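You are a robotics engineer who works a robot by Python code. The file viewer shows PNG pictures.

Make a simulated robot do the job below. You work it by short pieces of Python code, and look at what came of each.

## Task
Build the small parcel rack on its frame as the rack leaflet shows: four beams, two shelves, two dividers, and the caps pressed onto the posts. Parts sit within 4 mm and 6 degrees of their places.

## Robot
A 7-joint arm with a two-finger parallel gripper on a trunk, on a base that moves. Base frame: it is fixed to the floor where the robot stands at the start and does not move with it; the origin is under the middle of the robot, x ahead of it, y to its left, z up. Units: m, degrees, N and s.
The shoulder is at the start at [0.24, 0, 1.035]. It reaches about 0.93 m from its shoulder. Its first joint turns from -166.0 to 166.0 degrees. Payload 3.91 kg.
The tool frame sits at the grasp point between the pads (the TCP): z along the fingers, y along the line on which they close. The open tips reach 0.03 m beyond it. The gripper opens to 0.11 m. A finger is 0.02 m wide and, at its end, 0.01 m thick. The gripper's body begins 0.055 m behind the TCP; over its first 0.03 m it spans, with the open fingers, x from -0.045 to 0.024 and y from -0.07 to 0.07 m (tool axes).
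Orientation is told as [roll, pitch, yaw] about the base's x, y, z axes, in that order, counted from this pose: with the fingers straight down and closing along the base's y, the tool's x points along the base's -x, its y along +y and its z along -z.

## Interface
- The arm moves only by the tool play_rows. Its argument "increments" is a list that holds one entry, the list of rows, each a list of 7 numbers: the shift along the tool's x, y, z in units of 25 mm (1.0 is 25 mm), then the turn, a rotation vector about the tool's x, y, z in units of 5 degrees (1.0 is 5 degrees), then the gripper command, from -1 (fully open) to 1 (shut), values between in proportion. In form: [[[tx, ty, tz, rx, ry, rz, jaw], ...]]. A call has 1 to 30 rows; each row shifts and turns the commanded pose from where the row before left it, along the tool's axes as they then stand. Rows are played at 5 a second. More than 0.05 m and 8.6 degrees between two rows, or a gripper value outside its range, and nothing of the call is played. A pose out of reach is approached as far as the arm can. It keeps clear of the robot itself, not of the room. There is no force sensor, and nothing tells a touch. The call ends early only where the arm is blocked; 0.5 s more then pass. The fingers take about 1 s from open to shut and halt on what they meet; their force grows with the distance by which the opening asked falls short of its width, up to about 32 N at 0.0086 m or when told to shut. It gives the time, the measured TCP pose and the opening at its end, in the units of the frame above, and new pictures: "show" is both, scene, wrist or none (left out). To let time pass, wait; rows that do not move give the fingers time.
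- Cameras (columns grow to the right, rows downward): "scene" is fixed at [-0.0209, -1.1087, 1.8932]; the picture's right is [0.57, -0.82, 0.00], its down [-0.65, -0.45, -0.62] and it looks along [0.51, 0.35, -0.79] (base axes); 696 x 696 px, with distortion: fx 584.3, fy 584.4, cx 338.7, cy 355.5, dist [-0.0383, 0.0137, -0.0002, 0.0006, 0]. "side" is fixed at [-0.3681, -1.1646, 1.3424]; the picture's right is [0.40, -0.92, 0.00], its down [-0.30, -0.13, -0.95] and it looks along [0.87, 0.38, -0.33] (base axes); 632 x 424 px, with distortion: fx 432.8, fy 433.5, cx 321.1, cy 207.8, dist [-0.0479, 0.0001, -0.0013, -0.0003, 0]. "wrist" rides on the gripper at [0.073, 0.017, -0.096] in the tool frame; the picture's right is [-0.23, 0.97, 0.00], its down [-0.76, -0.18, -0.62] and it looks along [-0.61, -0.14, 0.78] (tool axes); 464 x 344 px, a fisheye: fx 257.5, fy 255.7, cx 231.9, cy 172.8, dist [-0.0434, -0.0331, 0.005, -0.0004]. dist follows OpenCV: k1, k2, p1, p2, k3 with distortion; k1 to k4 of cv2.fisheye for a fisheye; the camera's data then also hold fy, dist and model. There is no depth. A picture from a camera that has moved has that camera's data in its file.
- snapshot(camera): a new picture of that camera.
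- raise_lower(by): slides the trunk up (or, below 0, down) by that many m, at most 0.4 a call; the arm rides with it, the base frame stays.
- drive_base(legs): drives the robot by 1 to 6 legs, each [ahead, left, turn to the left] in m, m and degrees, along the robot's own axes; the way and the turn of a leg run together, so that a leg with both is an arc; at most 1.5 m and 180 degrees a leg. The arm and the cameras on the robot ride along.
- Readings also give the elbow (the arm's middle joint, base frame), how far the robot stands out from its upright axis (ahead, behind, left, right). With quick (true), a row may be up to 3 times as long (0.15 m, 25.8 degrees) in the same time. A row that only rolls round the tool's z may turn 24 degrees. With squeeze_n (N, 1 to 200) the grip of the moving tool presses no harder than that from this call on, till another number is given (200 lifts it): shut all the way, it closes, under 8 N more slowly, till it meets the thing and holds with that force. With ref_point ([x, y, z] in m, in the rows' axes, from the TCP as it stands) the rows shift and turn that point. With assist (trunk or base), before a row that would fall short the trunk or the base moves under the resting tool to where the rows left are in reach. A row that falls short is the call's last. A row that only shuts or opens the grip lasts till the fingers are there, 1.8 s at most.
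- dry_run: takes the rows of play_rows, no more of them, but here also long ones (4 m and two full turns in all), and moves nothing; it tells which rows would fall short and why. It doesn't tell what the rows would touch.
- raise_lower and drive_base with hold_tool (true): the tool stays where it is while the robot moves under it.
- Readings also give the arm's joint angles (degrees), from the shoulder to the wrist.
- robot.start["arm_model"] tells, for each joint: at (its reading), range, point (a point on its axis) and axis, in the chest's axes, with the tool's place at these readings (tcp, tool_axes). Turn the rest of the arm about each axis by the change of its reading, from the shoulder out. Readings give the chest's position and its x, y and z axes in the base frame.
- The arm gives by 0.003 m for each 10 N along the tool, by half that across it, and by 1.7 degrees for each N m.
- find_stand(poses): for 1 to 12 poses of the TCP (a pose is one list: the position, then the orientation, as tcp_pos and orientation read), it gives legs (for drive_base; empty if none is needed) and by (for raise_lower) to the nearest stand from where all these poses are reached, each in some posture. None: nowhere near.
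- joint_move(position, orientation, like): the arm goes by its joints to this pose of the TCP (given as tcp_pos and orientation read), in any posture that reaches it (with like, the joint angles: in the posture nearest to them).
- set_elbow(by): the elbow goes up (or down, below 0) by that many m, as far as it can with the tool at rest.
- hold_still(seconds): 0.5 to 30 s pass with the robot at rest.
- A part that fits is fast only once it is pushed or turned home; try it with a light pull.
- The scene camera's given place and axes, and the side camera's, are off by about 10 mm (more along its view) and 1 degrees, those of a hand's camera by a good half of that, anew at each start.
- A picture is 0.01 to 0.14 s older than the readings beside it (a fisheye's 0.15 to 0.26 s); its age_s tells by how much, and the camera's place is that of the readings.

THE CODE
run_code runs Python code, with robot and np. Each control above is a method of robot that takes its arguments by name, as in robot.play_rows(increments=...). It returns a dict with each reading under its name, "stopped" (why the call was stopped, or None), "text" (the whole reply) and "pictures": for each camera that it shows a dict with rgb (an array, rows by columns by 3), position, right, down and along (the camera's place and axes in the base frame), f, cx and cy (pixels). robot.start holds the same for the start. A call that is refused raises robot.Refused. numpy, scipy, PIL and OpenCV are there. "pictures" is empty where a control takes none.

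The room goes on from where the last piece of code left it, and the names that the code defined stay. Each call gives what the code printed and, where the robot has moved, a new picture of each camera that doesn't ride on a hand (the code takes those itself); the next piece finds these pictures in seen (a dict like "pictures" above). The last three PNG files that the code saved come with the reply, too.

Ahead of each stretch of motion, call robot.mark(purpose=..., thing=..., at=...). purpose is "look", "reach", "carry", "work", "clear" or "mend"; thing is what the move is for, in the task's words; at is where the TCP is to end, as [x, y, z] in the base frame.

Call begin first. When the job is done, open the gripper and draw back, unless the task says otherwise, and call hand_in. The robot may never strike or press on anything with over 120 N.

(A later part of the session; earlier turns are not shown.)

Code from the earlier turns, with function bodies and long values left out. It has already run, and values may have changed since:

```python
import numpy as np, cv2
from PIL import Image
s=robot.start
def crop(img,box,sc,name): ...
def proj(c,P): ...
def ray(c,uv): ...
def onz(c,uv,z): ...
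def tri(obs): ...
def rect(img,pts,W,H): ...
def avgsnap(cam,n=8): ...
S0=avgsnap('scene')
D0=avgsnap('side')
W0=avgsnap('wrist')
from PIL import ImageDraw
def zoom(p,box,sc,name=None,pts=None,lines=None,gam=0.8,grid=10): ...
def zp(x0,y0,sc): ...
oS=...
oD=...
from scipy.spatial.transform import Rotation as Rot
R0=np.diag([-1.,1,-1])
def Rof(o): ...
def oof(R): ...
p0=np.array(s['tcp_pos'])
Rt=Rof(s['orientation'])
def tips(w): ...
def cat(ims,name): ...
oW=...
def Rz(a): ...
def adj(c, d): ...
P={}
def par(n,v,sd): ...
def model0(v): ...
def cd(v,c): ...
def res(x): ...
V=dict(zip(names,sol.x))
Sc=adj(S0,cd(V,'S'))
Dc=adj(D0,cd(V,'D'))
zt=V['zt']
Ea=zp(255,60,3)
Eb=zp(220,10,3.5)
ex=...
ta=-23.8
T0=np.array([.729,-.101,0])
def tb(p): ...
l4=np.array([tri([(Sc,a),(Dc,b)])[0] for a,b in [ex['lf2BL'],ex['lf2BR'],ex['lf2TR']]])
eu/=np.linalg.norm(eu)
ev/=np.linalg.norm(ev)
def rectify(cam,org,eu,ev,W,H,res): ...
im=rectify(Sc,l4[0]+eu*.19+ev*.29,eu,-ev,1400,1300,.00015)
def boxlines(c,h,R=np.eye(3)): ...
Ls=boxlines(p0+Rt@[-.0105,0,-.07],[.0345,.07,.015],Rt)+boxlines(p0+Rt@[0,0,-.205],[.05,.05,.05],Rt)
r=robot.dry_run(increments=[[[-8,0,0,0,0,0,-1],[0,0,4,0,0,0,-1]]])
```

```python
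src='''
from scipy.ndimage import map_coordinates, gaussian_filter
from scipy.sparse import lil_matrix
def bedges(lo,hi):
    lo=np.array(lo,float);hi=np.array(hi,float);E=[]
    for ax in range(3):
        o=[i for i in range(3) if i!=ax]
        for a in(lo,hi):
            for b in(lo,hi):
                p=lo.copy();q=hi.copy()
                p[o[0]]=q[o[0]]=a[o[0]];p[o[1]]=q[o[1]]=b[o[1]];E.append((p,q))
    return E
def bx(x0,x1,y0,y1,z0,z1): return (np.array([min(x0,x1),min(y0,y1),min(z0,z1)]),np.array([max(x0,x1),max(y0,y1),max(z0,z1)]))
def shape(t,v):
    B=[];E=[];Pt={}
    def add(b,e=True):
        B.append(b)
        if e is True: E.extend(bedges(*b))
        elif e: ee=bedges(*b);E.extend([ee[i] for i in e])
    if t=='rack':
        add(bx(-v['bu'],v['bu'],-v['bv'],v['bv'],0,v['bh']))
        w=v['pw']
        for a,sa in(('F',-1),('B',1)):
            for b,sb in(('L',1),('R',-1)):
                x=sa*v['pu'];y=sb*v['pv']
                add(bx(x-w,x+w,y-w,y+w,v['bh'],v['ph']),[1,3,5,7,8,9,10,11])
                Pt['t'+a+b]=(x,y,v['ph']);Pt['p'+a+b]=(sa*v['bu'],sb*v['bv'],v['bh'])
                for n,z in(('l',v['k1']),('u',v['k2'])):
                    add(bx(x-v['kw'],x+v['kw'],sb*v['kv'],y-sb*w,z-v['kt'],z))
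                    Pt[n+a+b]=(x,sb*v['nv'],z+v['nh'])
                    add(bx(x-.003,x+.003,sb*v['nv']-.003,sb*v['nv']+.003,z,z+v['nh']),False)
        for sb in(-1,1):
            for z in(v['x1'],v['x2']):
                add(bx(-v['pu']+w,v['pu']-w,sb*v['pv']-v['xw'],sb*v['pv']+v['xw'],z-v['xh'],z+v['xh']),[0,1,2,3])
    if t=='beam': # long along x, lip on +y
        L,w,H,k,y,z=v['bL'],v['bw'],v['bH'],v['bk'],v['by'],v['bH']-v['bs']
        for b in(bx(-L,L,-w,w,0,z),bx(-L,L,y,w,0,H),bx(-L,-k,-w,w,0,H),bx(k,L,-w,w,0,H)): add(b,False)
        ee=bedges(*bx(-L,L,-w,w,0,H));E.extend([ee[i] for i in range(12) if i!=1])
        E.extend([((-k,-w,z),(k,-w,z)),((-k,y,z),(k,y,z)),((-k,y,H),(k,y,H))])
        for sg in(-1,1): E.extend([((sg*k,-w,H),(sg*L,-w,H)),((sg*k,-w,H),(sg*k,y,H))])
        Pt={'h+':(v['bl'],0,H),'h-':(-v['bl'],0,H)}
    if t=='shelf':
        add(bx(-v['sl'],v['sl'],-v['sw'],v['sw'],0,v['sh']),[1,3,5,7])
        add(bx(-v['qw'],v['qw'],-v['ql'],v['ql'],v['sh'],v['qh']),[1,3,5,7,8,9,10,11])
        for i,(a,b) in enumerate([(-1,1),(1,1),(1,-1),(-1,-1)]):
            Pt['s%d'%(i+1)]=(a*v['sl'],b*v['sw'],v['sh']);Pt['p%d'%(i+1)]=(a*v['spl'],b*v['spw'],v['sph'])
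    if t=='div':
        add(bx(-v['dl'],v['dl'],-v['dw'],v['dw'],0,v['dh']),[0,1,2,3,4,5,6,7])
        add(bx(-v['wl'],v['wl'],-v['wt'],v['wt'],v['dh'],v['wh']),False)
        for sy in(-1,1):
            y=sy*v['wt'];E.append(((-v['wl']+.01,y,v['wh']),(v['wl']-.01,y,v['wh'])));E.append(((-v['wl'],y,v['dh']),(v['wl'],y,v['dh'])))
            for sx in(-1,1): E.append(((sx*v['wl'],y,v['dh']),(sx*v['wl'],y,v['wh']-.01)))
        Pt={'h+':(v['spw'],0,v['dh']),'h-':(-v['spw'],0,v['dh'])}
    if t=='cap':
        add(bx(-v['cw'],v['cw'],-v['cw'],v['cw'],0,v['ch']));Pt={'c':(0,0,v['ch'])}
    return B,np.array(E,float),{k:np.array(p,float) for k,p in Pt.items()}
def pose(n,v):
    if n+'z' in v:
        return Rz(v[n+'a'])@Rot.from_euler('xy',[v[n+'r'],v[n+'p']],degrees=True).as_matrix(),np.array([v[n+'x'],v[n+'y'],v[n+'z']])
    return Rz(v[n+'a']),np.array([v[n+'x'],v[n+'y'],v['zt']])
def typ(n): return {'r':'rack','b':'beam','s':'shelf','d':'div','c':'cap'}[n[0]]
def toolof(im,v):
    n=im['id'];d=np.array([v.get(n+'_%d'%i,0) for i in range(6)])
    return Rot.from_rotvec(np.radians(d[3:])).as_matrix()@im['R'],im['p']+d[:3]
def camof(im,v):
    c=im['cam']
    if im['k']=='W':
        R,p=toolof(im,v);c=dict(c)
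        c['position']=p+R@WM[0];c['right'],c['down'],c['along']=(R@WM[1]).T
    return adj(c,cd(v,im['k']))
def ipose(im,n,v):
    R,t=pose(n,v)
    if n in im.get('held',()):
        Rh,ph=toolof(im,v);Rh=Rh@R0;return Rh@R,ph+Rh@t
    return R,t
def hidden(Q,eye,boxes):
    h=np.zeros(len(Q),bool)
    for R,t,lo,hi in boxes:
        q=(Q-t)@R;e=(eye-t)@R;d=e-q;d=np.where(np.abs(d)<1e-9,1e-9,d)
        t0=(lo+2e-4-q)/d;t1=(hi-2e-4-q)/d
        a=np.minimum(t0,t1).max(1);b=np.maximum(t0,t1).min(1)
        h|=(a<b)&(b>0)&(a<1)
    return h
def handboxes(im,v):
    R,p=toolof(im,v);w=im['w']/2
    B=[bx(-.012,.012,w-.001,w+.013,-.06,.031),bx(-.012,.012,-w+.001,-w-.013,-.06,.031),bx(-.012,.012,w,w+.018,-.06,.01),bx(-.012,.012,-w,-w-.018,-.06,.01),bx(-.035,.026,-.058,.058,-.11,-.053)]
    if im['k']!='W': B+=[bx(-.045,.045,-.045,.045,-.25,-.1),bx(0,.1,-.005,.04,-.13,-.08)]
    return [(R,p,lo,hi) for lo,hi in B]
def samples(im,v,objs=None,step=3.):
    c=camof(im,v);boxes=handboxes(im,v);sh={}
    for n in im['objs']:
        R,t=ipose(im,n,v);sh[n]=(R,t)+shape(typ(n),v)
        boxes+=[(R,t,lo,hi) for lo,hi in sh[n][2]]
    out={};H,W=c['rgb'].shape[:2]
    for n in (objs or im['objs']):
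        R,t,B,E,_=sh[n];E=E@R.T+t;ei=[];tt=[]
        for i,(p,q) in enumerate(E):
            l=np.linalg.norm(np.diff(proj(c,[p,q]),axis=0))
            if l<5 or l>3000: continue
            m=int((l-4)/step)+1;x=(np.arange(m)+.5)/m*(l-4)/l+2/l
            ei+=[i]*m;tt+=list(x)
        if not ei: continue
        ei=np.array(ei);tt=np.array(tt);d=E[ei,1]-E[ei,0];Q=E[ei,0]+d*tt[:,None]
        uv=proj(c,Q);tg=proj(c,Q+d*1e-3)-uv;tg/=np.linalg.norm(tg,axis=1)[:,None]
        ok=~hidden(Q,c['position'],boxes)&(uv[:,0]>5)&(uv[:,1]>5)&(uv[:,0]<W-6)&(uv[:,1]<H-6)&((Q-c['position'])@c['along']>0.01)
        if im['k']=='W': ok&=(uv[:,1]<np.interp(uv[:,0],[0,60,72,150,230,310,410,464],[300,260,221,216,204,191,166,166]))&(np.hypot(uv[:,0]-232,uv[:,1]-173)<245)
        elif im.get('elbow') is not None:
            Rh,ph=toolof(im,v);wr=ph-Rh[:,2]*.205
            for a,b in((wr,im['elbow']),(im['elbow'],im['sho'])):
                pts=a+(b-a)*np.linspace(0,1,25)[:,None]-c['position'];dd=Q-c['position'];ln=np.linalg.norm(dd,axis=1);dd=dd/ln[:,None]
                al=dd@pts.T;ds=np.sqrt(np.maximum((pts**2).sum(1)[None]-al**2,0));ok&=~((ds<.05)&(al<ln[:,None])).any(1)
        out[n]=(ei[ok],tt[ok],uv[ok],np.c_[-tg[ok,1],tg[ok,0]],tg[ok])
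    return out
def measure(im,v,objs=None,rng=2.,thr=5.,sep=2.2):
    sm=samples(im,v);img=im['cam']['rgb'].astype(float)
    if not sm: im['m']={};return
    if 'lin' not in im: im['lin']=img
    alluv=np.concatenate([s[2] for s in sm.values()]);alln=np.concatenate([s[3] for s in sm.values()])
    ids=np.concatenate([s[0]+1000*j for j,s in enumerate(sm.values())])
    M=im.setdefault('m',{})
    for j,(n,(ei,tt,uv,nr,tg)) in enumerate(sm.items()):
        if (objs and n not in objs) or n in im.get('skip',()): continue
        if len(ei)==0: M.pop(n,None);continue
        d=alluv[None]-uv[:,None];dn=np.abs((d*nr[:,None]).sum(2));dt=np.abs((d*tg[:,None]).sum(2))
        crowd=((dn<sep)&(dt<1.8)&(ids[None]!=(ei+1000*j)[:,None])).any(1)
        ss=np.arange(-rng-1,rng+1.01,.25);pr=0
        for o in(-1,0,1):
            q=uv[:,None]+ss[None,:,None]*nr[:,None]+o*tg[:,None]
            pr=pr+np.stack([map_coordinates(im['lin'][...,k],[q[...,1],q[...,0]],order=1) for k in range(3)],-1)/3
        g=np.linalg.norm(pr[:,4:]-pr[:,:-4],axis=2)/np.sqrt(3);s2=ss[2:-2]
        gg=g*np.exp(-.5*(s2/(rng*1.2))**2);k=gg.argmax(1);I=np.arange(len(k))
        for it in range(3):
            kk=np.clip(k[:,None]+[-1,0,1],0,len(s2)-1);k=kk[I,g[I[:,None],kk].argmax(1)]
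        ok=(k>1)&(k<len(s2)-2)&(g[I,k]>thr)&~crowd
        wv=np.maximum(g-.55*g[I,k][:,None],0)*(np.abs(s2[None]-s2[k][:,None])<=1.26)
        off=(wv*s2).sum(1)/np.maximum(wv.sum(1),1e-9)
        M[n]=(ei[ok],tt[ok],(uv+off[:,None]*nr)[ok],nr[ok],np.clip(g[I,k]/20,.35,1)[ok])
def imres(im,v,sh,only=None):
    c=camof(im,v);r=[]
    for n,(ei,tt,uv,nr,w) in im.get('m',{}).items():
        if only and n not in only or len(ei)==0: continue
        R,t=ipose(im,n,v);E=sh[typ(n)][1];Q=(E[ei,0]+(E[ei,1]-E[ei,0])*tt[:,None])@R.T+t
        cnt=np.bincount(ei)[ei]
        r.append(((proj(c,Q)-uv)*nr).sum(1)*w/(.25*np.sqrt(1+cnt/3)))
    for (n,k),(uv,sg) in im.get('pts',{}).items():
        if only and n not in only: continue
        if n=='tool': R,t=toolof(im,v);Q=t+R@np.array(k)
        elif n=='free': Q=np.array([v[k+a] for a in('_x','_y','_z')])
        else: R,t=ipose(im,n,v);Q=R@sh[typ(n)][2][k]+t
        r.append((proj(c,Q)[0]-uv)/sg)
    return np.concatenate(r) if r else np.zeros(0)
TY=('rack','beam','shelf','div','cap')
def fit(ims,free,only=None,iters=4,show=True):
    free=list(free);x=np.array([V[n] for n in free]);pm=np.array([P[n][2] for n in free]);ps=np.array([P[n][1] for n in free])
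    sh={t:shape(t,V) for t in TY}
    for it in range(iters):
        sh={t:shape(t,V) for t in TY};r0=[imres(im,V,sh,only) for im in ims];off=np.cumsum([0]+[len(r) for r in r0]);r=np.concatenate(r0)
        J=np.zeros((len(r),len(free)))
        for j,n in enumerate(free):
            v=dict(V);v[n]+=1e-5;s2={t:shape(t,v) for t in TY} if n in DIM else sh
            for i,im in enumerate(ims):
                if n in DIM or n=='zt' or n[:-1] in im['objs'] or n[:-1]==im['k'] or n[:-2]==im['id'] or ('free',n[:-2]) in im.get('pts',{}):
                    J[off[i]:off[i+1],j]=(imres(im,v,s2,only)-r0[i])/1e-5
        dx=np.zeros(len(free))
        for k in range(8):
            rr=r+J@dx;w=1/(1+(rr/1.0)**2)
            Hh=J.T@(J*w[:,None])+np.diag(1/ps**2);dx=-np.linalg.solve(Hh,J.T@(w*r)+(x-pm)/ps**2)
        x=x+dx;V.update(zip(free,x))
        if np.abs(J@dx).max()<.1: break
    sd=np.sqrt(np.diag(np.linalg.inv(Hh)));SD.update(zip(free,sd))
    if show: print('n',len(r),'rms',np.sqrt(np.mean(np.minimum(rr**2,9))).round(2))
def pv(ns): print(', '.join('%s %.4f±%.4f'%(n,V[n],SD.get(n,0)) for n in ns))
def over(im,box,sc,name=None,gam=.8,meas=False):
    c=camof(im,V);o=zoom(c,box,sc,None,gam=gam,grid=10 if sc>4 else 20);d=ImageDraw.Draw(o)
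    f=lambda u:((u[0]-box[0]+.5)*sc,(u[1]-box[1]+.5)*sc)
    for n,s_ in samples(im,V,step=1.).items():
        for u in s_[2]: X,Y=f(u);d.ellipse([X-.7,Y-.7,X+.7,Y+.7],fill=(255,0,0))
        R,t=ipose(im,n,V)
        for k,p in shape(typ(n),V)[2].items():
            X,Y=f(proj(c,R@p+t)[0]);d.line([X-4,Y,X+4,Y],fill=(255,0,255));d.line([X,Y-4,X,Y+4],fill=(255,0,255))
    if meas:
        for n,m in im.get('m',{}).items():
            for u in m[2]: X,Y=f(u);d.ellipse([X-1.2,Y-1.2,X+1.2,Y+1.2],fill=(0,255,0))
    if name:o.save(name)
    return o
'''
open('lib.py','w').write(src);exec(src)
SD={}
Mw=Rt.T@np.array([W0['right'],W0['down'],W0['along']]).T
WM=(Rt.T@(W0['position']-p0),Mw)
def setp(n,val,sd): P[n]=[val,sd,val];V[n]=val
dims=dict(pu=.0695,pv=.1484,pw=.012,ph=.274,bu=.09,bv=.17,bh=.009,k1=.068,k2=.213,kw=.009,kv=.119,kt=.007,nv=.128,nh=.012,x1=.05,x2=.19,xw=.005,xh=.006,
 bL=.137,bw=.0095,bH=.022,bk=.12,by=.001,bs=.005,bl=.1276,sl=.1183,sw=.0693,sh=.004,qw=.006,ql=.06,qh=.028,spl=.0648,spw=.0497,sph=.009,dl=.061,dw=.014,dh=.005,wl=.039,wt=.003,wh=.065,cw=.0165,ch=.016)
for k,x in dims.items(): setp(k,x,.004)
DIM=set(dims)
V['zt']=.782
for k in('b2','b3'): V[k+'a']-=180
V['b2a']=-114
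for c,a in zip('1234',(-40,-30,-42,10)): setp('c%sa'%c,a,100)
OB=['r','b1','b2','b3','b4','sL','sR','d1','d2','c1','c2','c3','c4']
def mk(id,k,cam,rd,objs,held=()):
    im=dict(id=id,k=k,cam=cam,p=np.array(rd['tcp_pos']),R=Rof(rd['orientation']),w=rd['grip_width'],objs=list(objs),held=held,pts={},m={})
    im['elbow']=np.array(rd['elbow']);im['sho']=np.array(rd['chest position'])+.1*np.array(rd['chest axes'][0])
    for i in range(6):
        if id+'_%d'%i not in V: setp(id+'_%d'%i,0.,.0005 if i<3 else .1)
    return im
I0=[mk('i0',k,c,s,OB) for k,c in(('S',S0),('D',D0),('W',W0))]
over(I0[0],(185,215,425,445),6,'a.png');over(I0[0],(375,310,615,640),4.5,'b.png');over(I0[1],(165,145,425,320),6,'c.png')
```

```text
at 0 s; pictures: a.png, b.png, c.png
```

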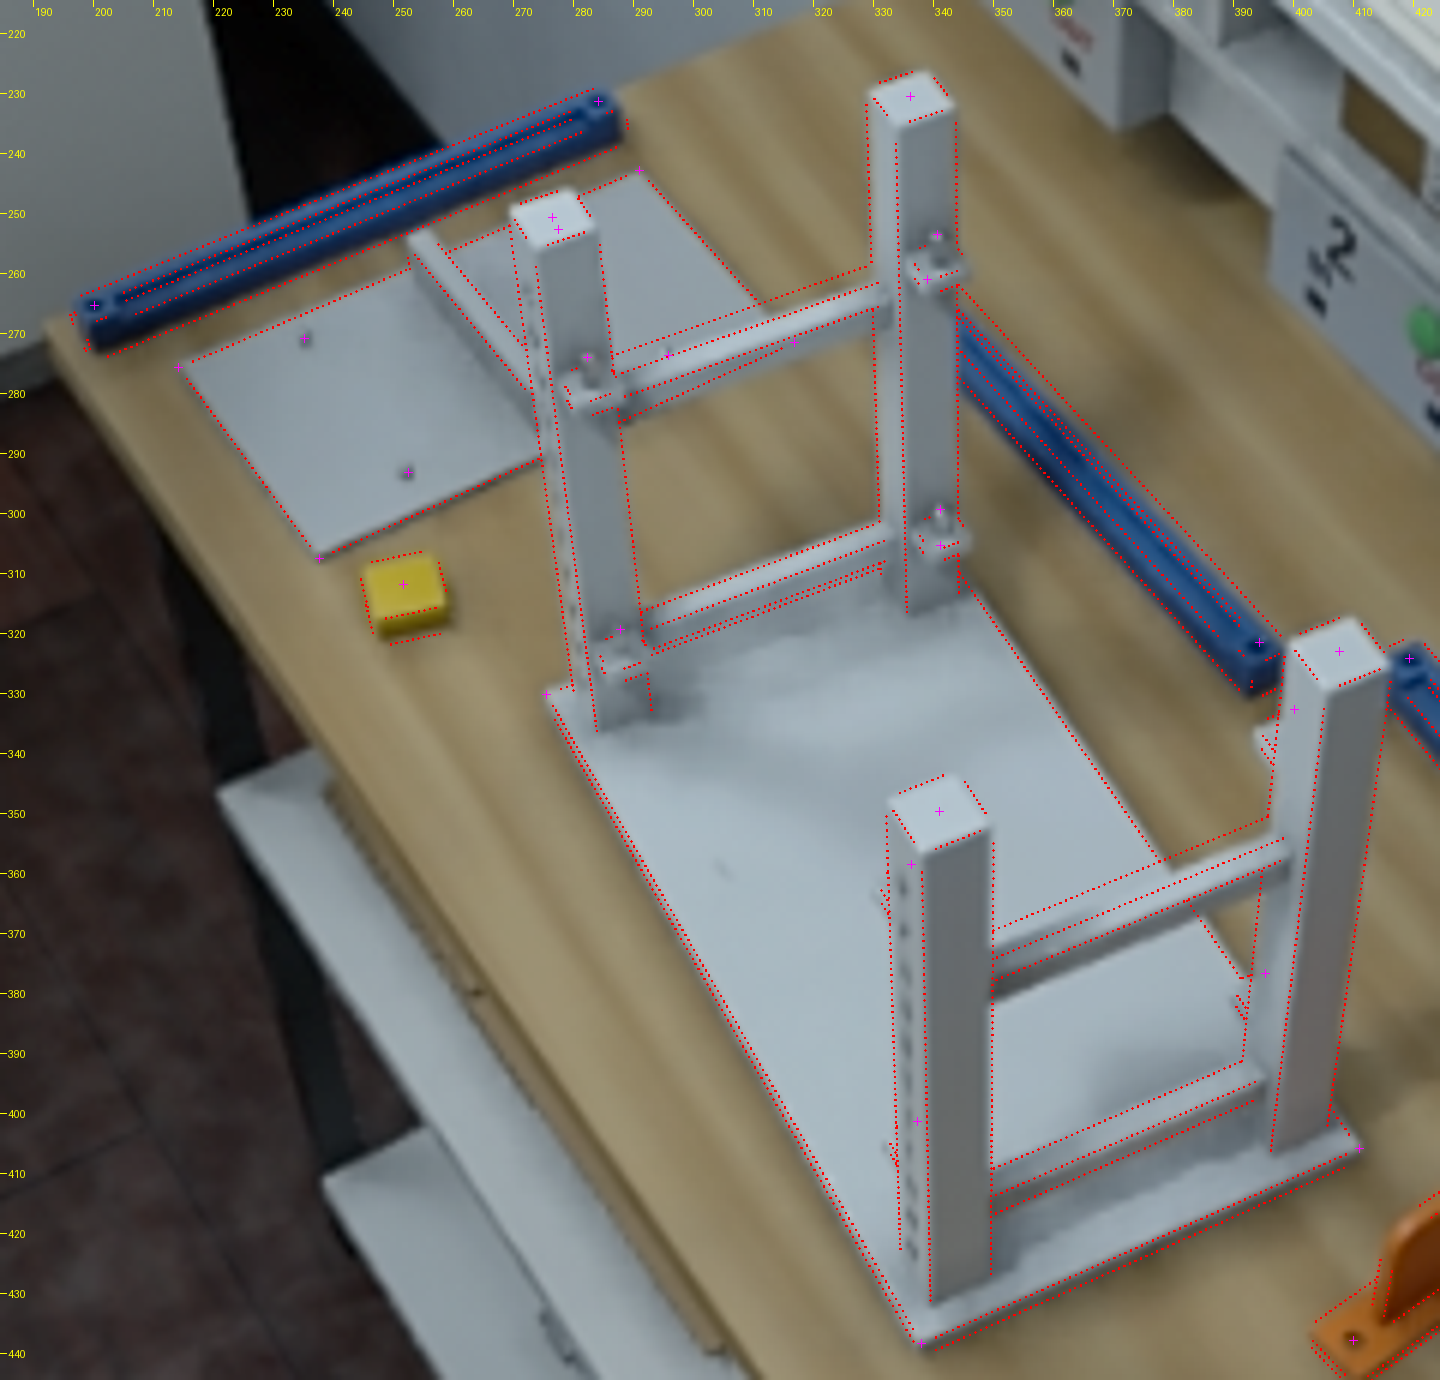

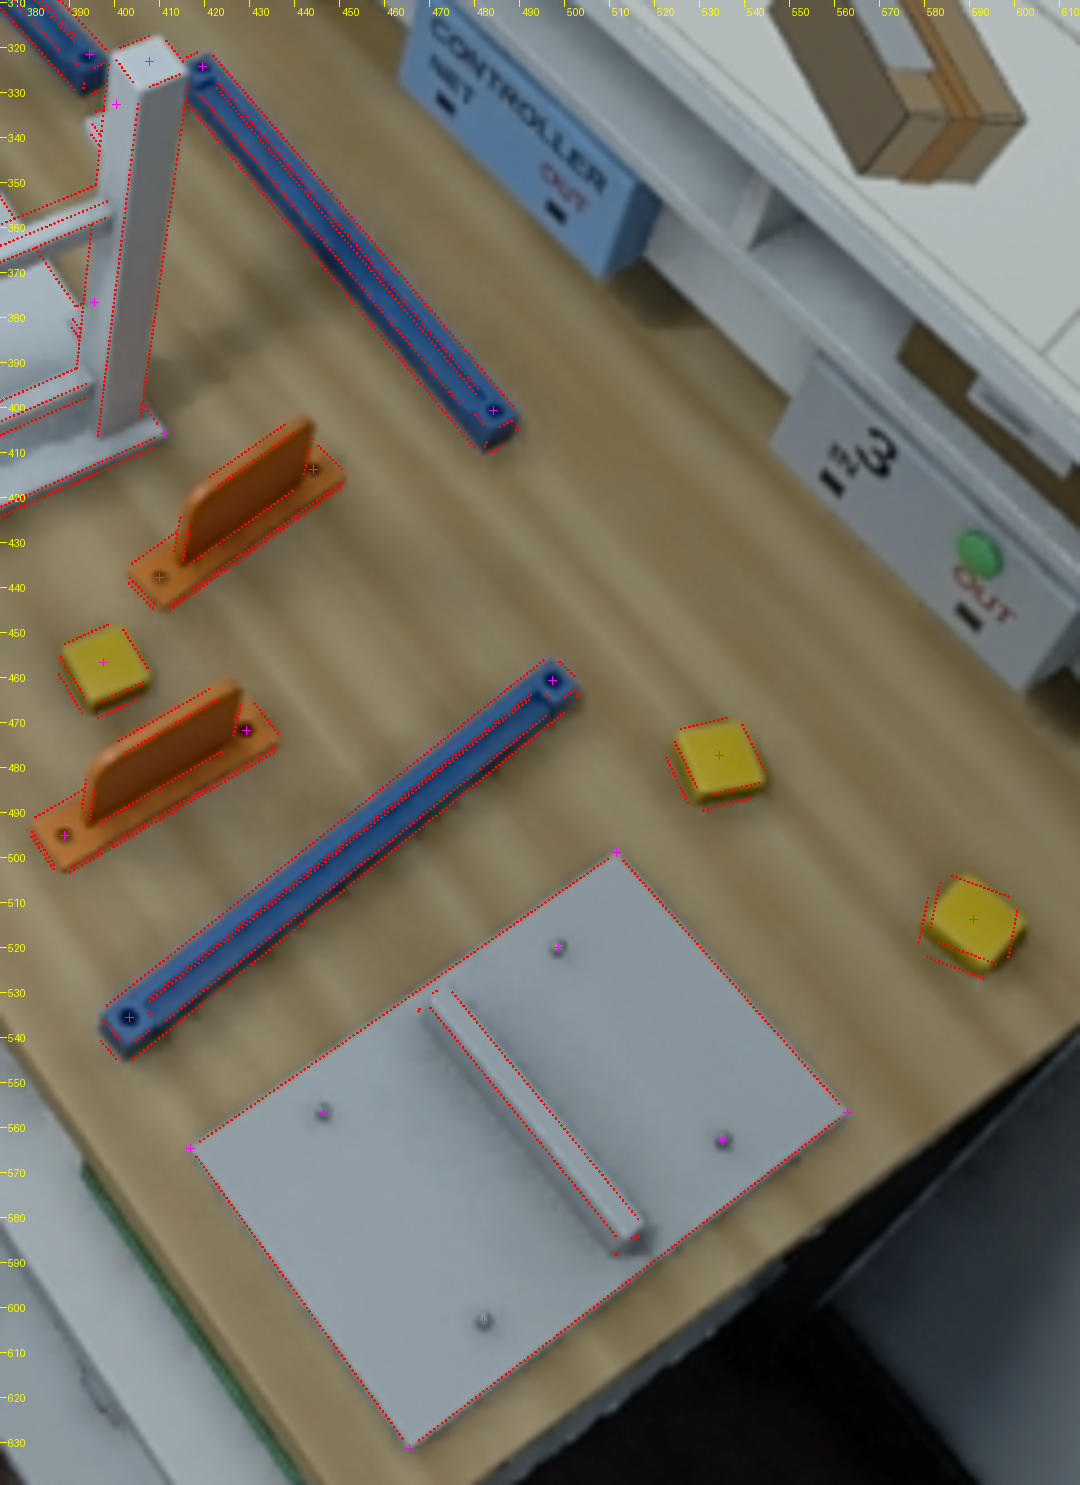

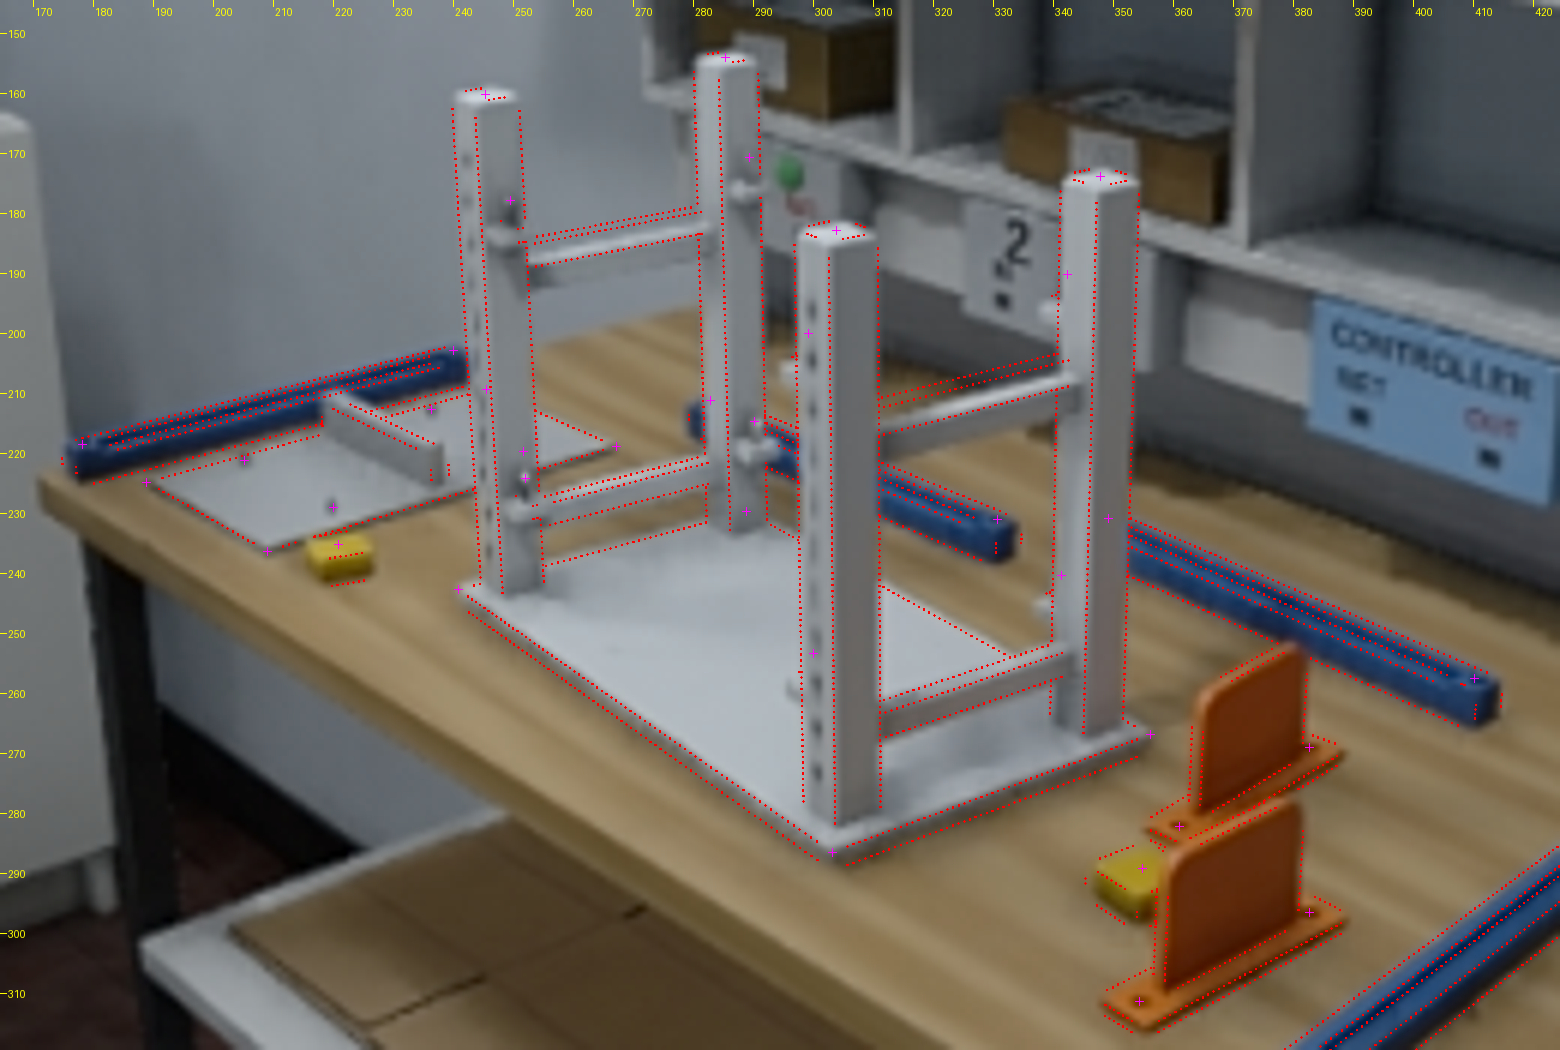

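```python
for im,ob in zip(I0,(oS,oD,oW)):
    for k,uv in ob.items():
        if k[0] in'fg':
            sa=1 if k[1]=='+' else -1;sb=1 if k[2]=='+' else -1
            im['pts'][('tool',(sb*.01,sa*(.055 if k[0]=='f' else .059),.03 if k[0]=='f' else .029))]=(uv,1.2)
        elif k[0]=='b': im['pts'][(k[:2],'h-' if k[2]=='a' else 'h+')]=(uv,.35)
        elif k[0]=='d': im['pts'][(k[:2],'h-' if k[2]=='a' else 'h+')]=(uv,.35)
        elif k[0]=='c': im['pts'][(k,'c')]=(uv,.7)
        elif k[0]=='s': im['pts'][(k[:2],'s'+k[2])]=(uv,.6)
        elif k[0]=='p' and k[2] in'1234': im['pts'][('s'+k[1],'p'+k[2])]=(uv,.4)
        elif k[0] in'tplu': im['pts'][('r',k)]=(uv,.5)
FREEP=[]
for k,(a,b) in ex.items():
    if k[0] in'gk':
        p,_=tri([(Sc,a),(Dc,b)])
        for c,x in zip('xyz',p): setp(k+'_'+c,x,10);FREEP.append(k+'_'+c)
        I0[0]['pts'][('free',k)]=(a,.4);I0[1]['pts'][('free',k)]=(b,.4)
setp('x2',.181,.004);V['c4a']=-12;setp('ch',.014,.004);setp('bL',.1355,.004);V['b2a']=-115
CAM=[c+str(i) for c in'SDW' for i in range(6)]
def pp(*ns): return [n+a for n in ns for a in'xyazrp' if n+a in V]
def ip(*ids): return [n+'_%d'%i for n in ids for i in range(6)]
for n in pp(*OB): P[n][2]=V[n]
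for rng in(2,1.5,1.25):
    for im in I0: measure(im,V,rng=rng)
    fit(I0,CAM+list(dims)+['zt']+pp(*OB)+ip('i0')+FREEP)
pv(CAM);pv(dims);pv(['zt']+pp(*OB))
over(I0[0],(185,215,425,445),6,'a.png');over(I0[0],(375,310,615,640),4.5,'b.png');over(I0[2],(0,110,340,270),4.5,'c.png')
```

```text
n 2347 rms 0.58
n 2409 rms 0.44
n 2454 rms 0.42
S0 0.0016±0.0035, S1 0.0002±0.0021, S2 0.0264±0.0048, S3 0.3032±0.0559, S4 -0.2650±0.1353, S5 0.7761±0.1694, D0 0.0008±0.0043, D1 -0.0023±0.0018, D2 0.0007±0.0051, D3 -0.4028±0.0498, D4 0.1239±0.2013, D5 -0.1519±0.0786, W0 -0.0020±0.0007, W1 0.0045±0.0006, W2 -0.0006±0.0010, W3 -0.0574±0.1272, W4 0.1120±0.1697, W5 0.2641±0.1768
pu 0.0697±0.0003, pv 0.1494±0.0007, pw 0.0116±0.0001, ph 0.2731±0.0013, bu 0.0915±0.0005, bv 0.1714±0.0008, bh 0.0101±0.0004, k1 0.0661±0.0009, k2 0.2113±0.0011, kw 0.0101±0.0014, kv 0.1250±0.0009, kt 0.0060±0.0008, nv 0.1298±0.0013, nh 0.0122±0.0011, x1 0.0494±0.0004, x2 0.1791±0.0009, xw 0.0058±0.0001, xh 0.0070±0.0002, bL 0.1356±0.0007, bw 0.0088±0.0001, bH 0.0205±0.0003, bk 0.1199±0.0012, by 0.0010±0.0040, bs 0.0063±0.0005, bl 0.1280±0.0007, sl 0.1183±0.0006, sw 0.0696±0.0003, sh 0.0050±0.0003, qw 0.0055±0.0002, ql 0.0594±0.0005, qh 0.0314±0.0005, spl 0.0649±0.0004, spw 0.0499±0.0003, sph 0.0091±0.0005, dl 0.0599±0.0007, dw 0.0126±0.0006, dh 0.0045±0.0005, wl 0.0394±0.0005, wt 0.0028±0.0002, wh 0.0641±0.0009, cw 0.0157±0.0001, ch 0.0131±0.0003
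zt 0.7801±0.0023, rx 0.6697±0.0020, ry -0.6292±0.0021, ra -29.2025±0.2143, b1x 0.8522±0.0026, b1y -0.1844±0.0020, b1a -23.8628±0.2905, b2x 0.8971±0.0028, b2y -0.5515±0.0026, b2a -113.2378±0.2966, b3x 0.8169±0.0030, b3y -0.8391±0.0033, b3a -116.9135±0.2669, b4x 0.5175±0.0028, b4y -0.9986±0.0034, b4a -18.2878±0.2297, sLx 0.8200±0.0024, sLy -0.2864±0.0019, sLa -23.2342±0.2940, sRx 0.4505±0.0032, sRy -1.1153±0.0039, sRa -22.8675±0.2290, d1x 0.6433±0.0027, d1y -0.8758±0.0031, d1a -18.7582±0.4566, d2x 0.5037±0.0025, d2y -0.9110±0.0030, d2a -24.7303±0.4087, c1x 0.6850±0.0019, c1y -0.3520±0.0015, c1a -40.8722±2.4116, c2x 0.5380±0.0024, c2y -0.8635±0.0029, c2a -33.9223±1.8061, c3x 0.6501±0.0034, c3y -1.1173±0.0041, c3a -46.9880±1.6539, c4x 0.6391±0.0037, c4y -1.2396±0.0046, c4a -14.8750±1.6219
at 0 s; pictures: a.png, b.png, c.png
```

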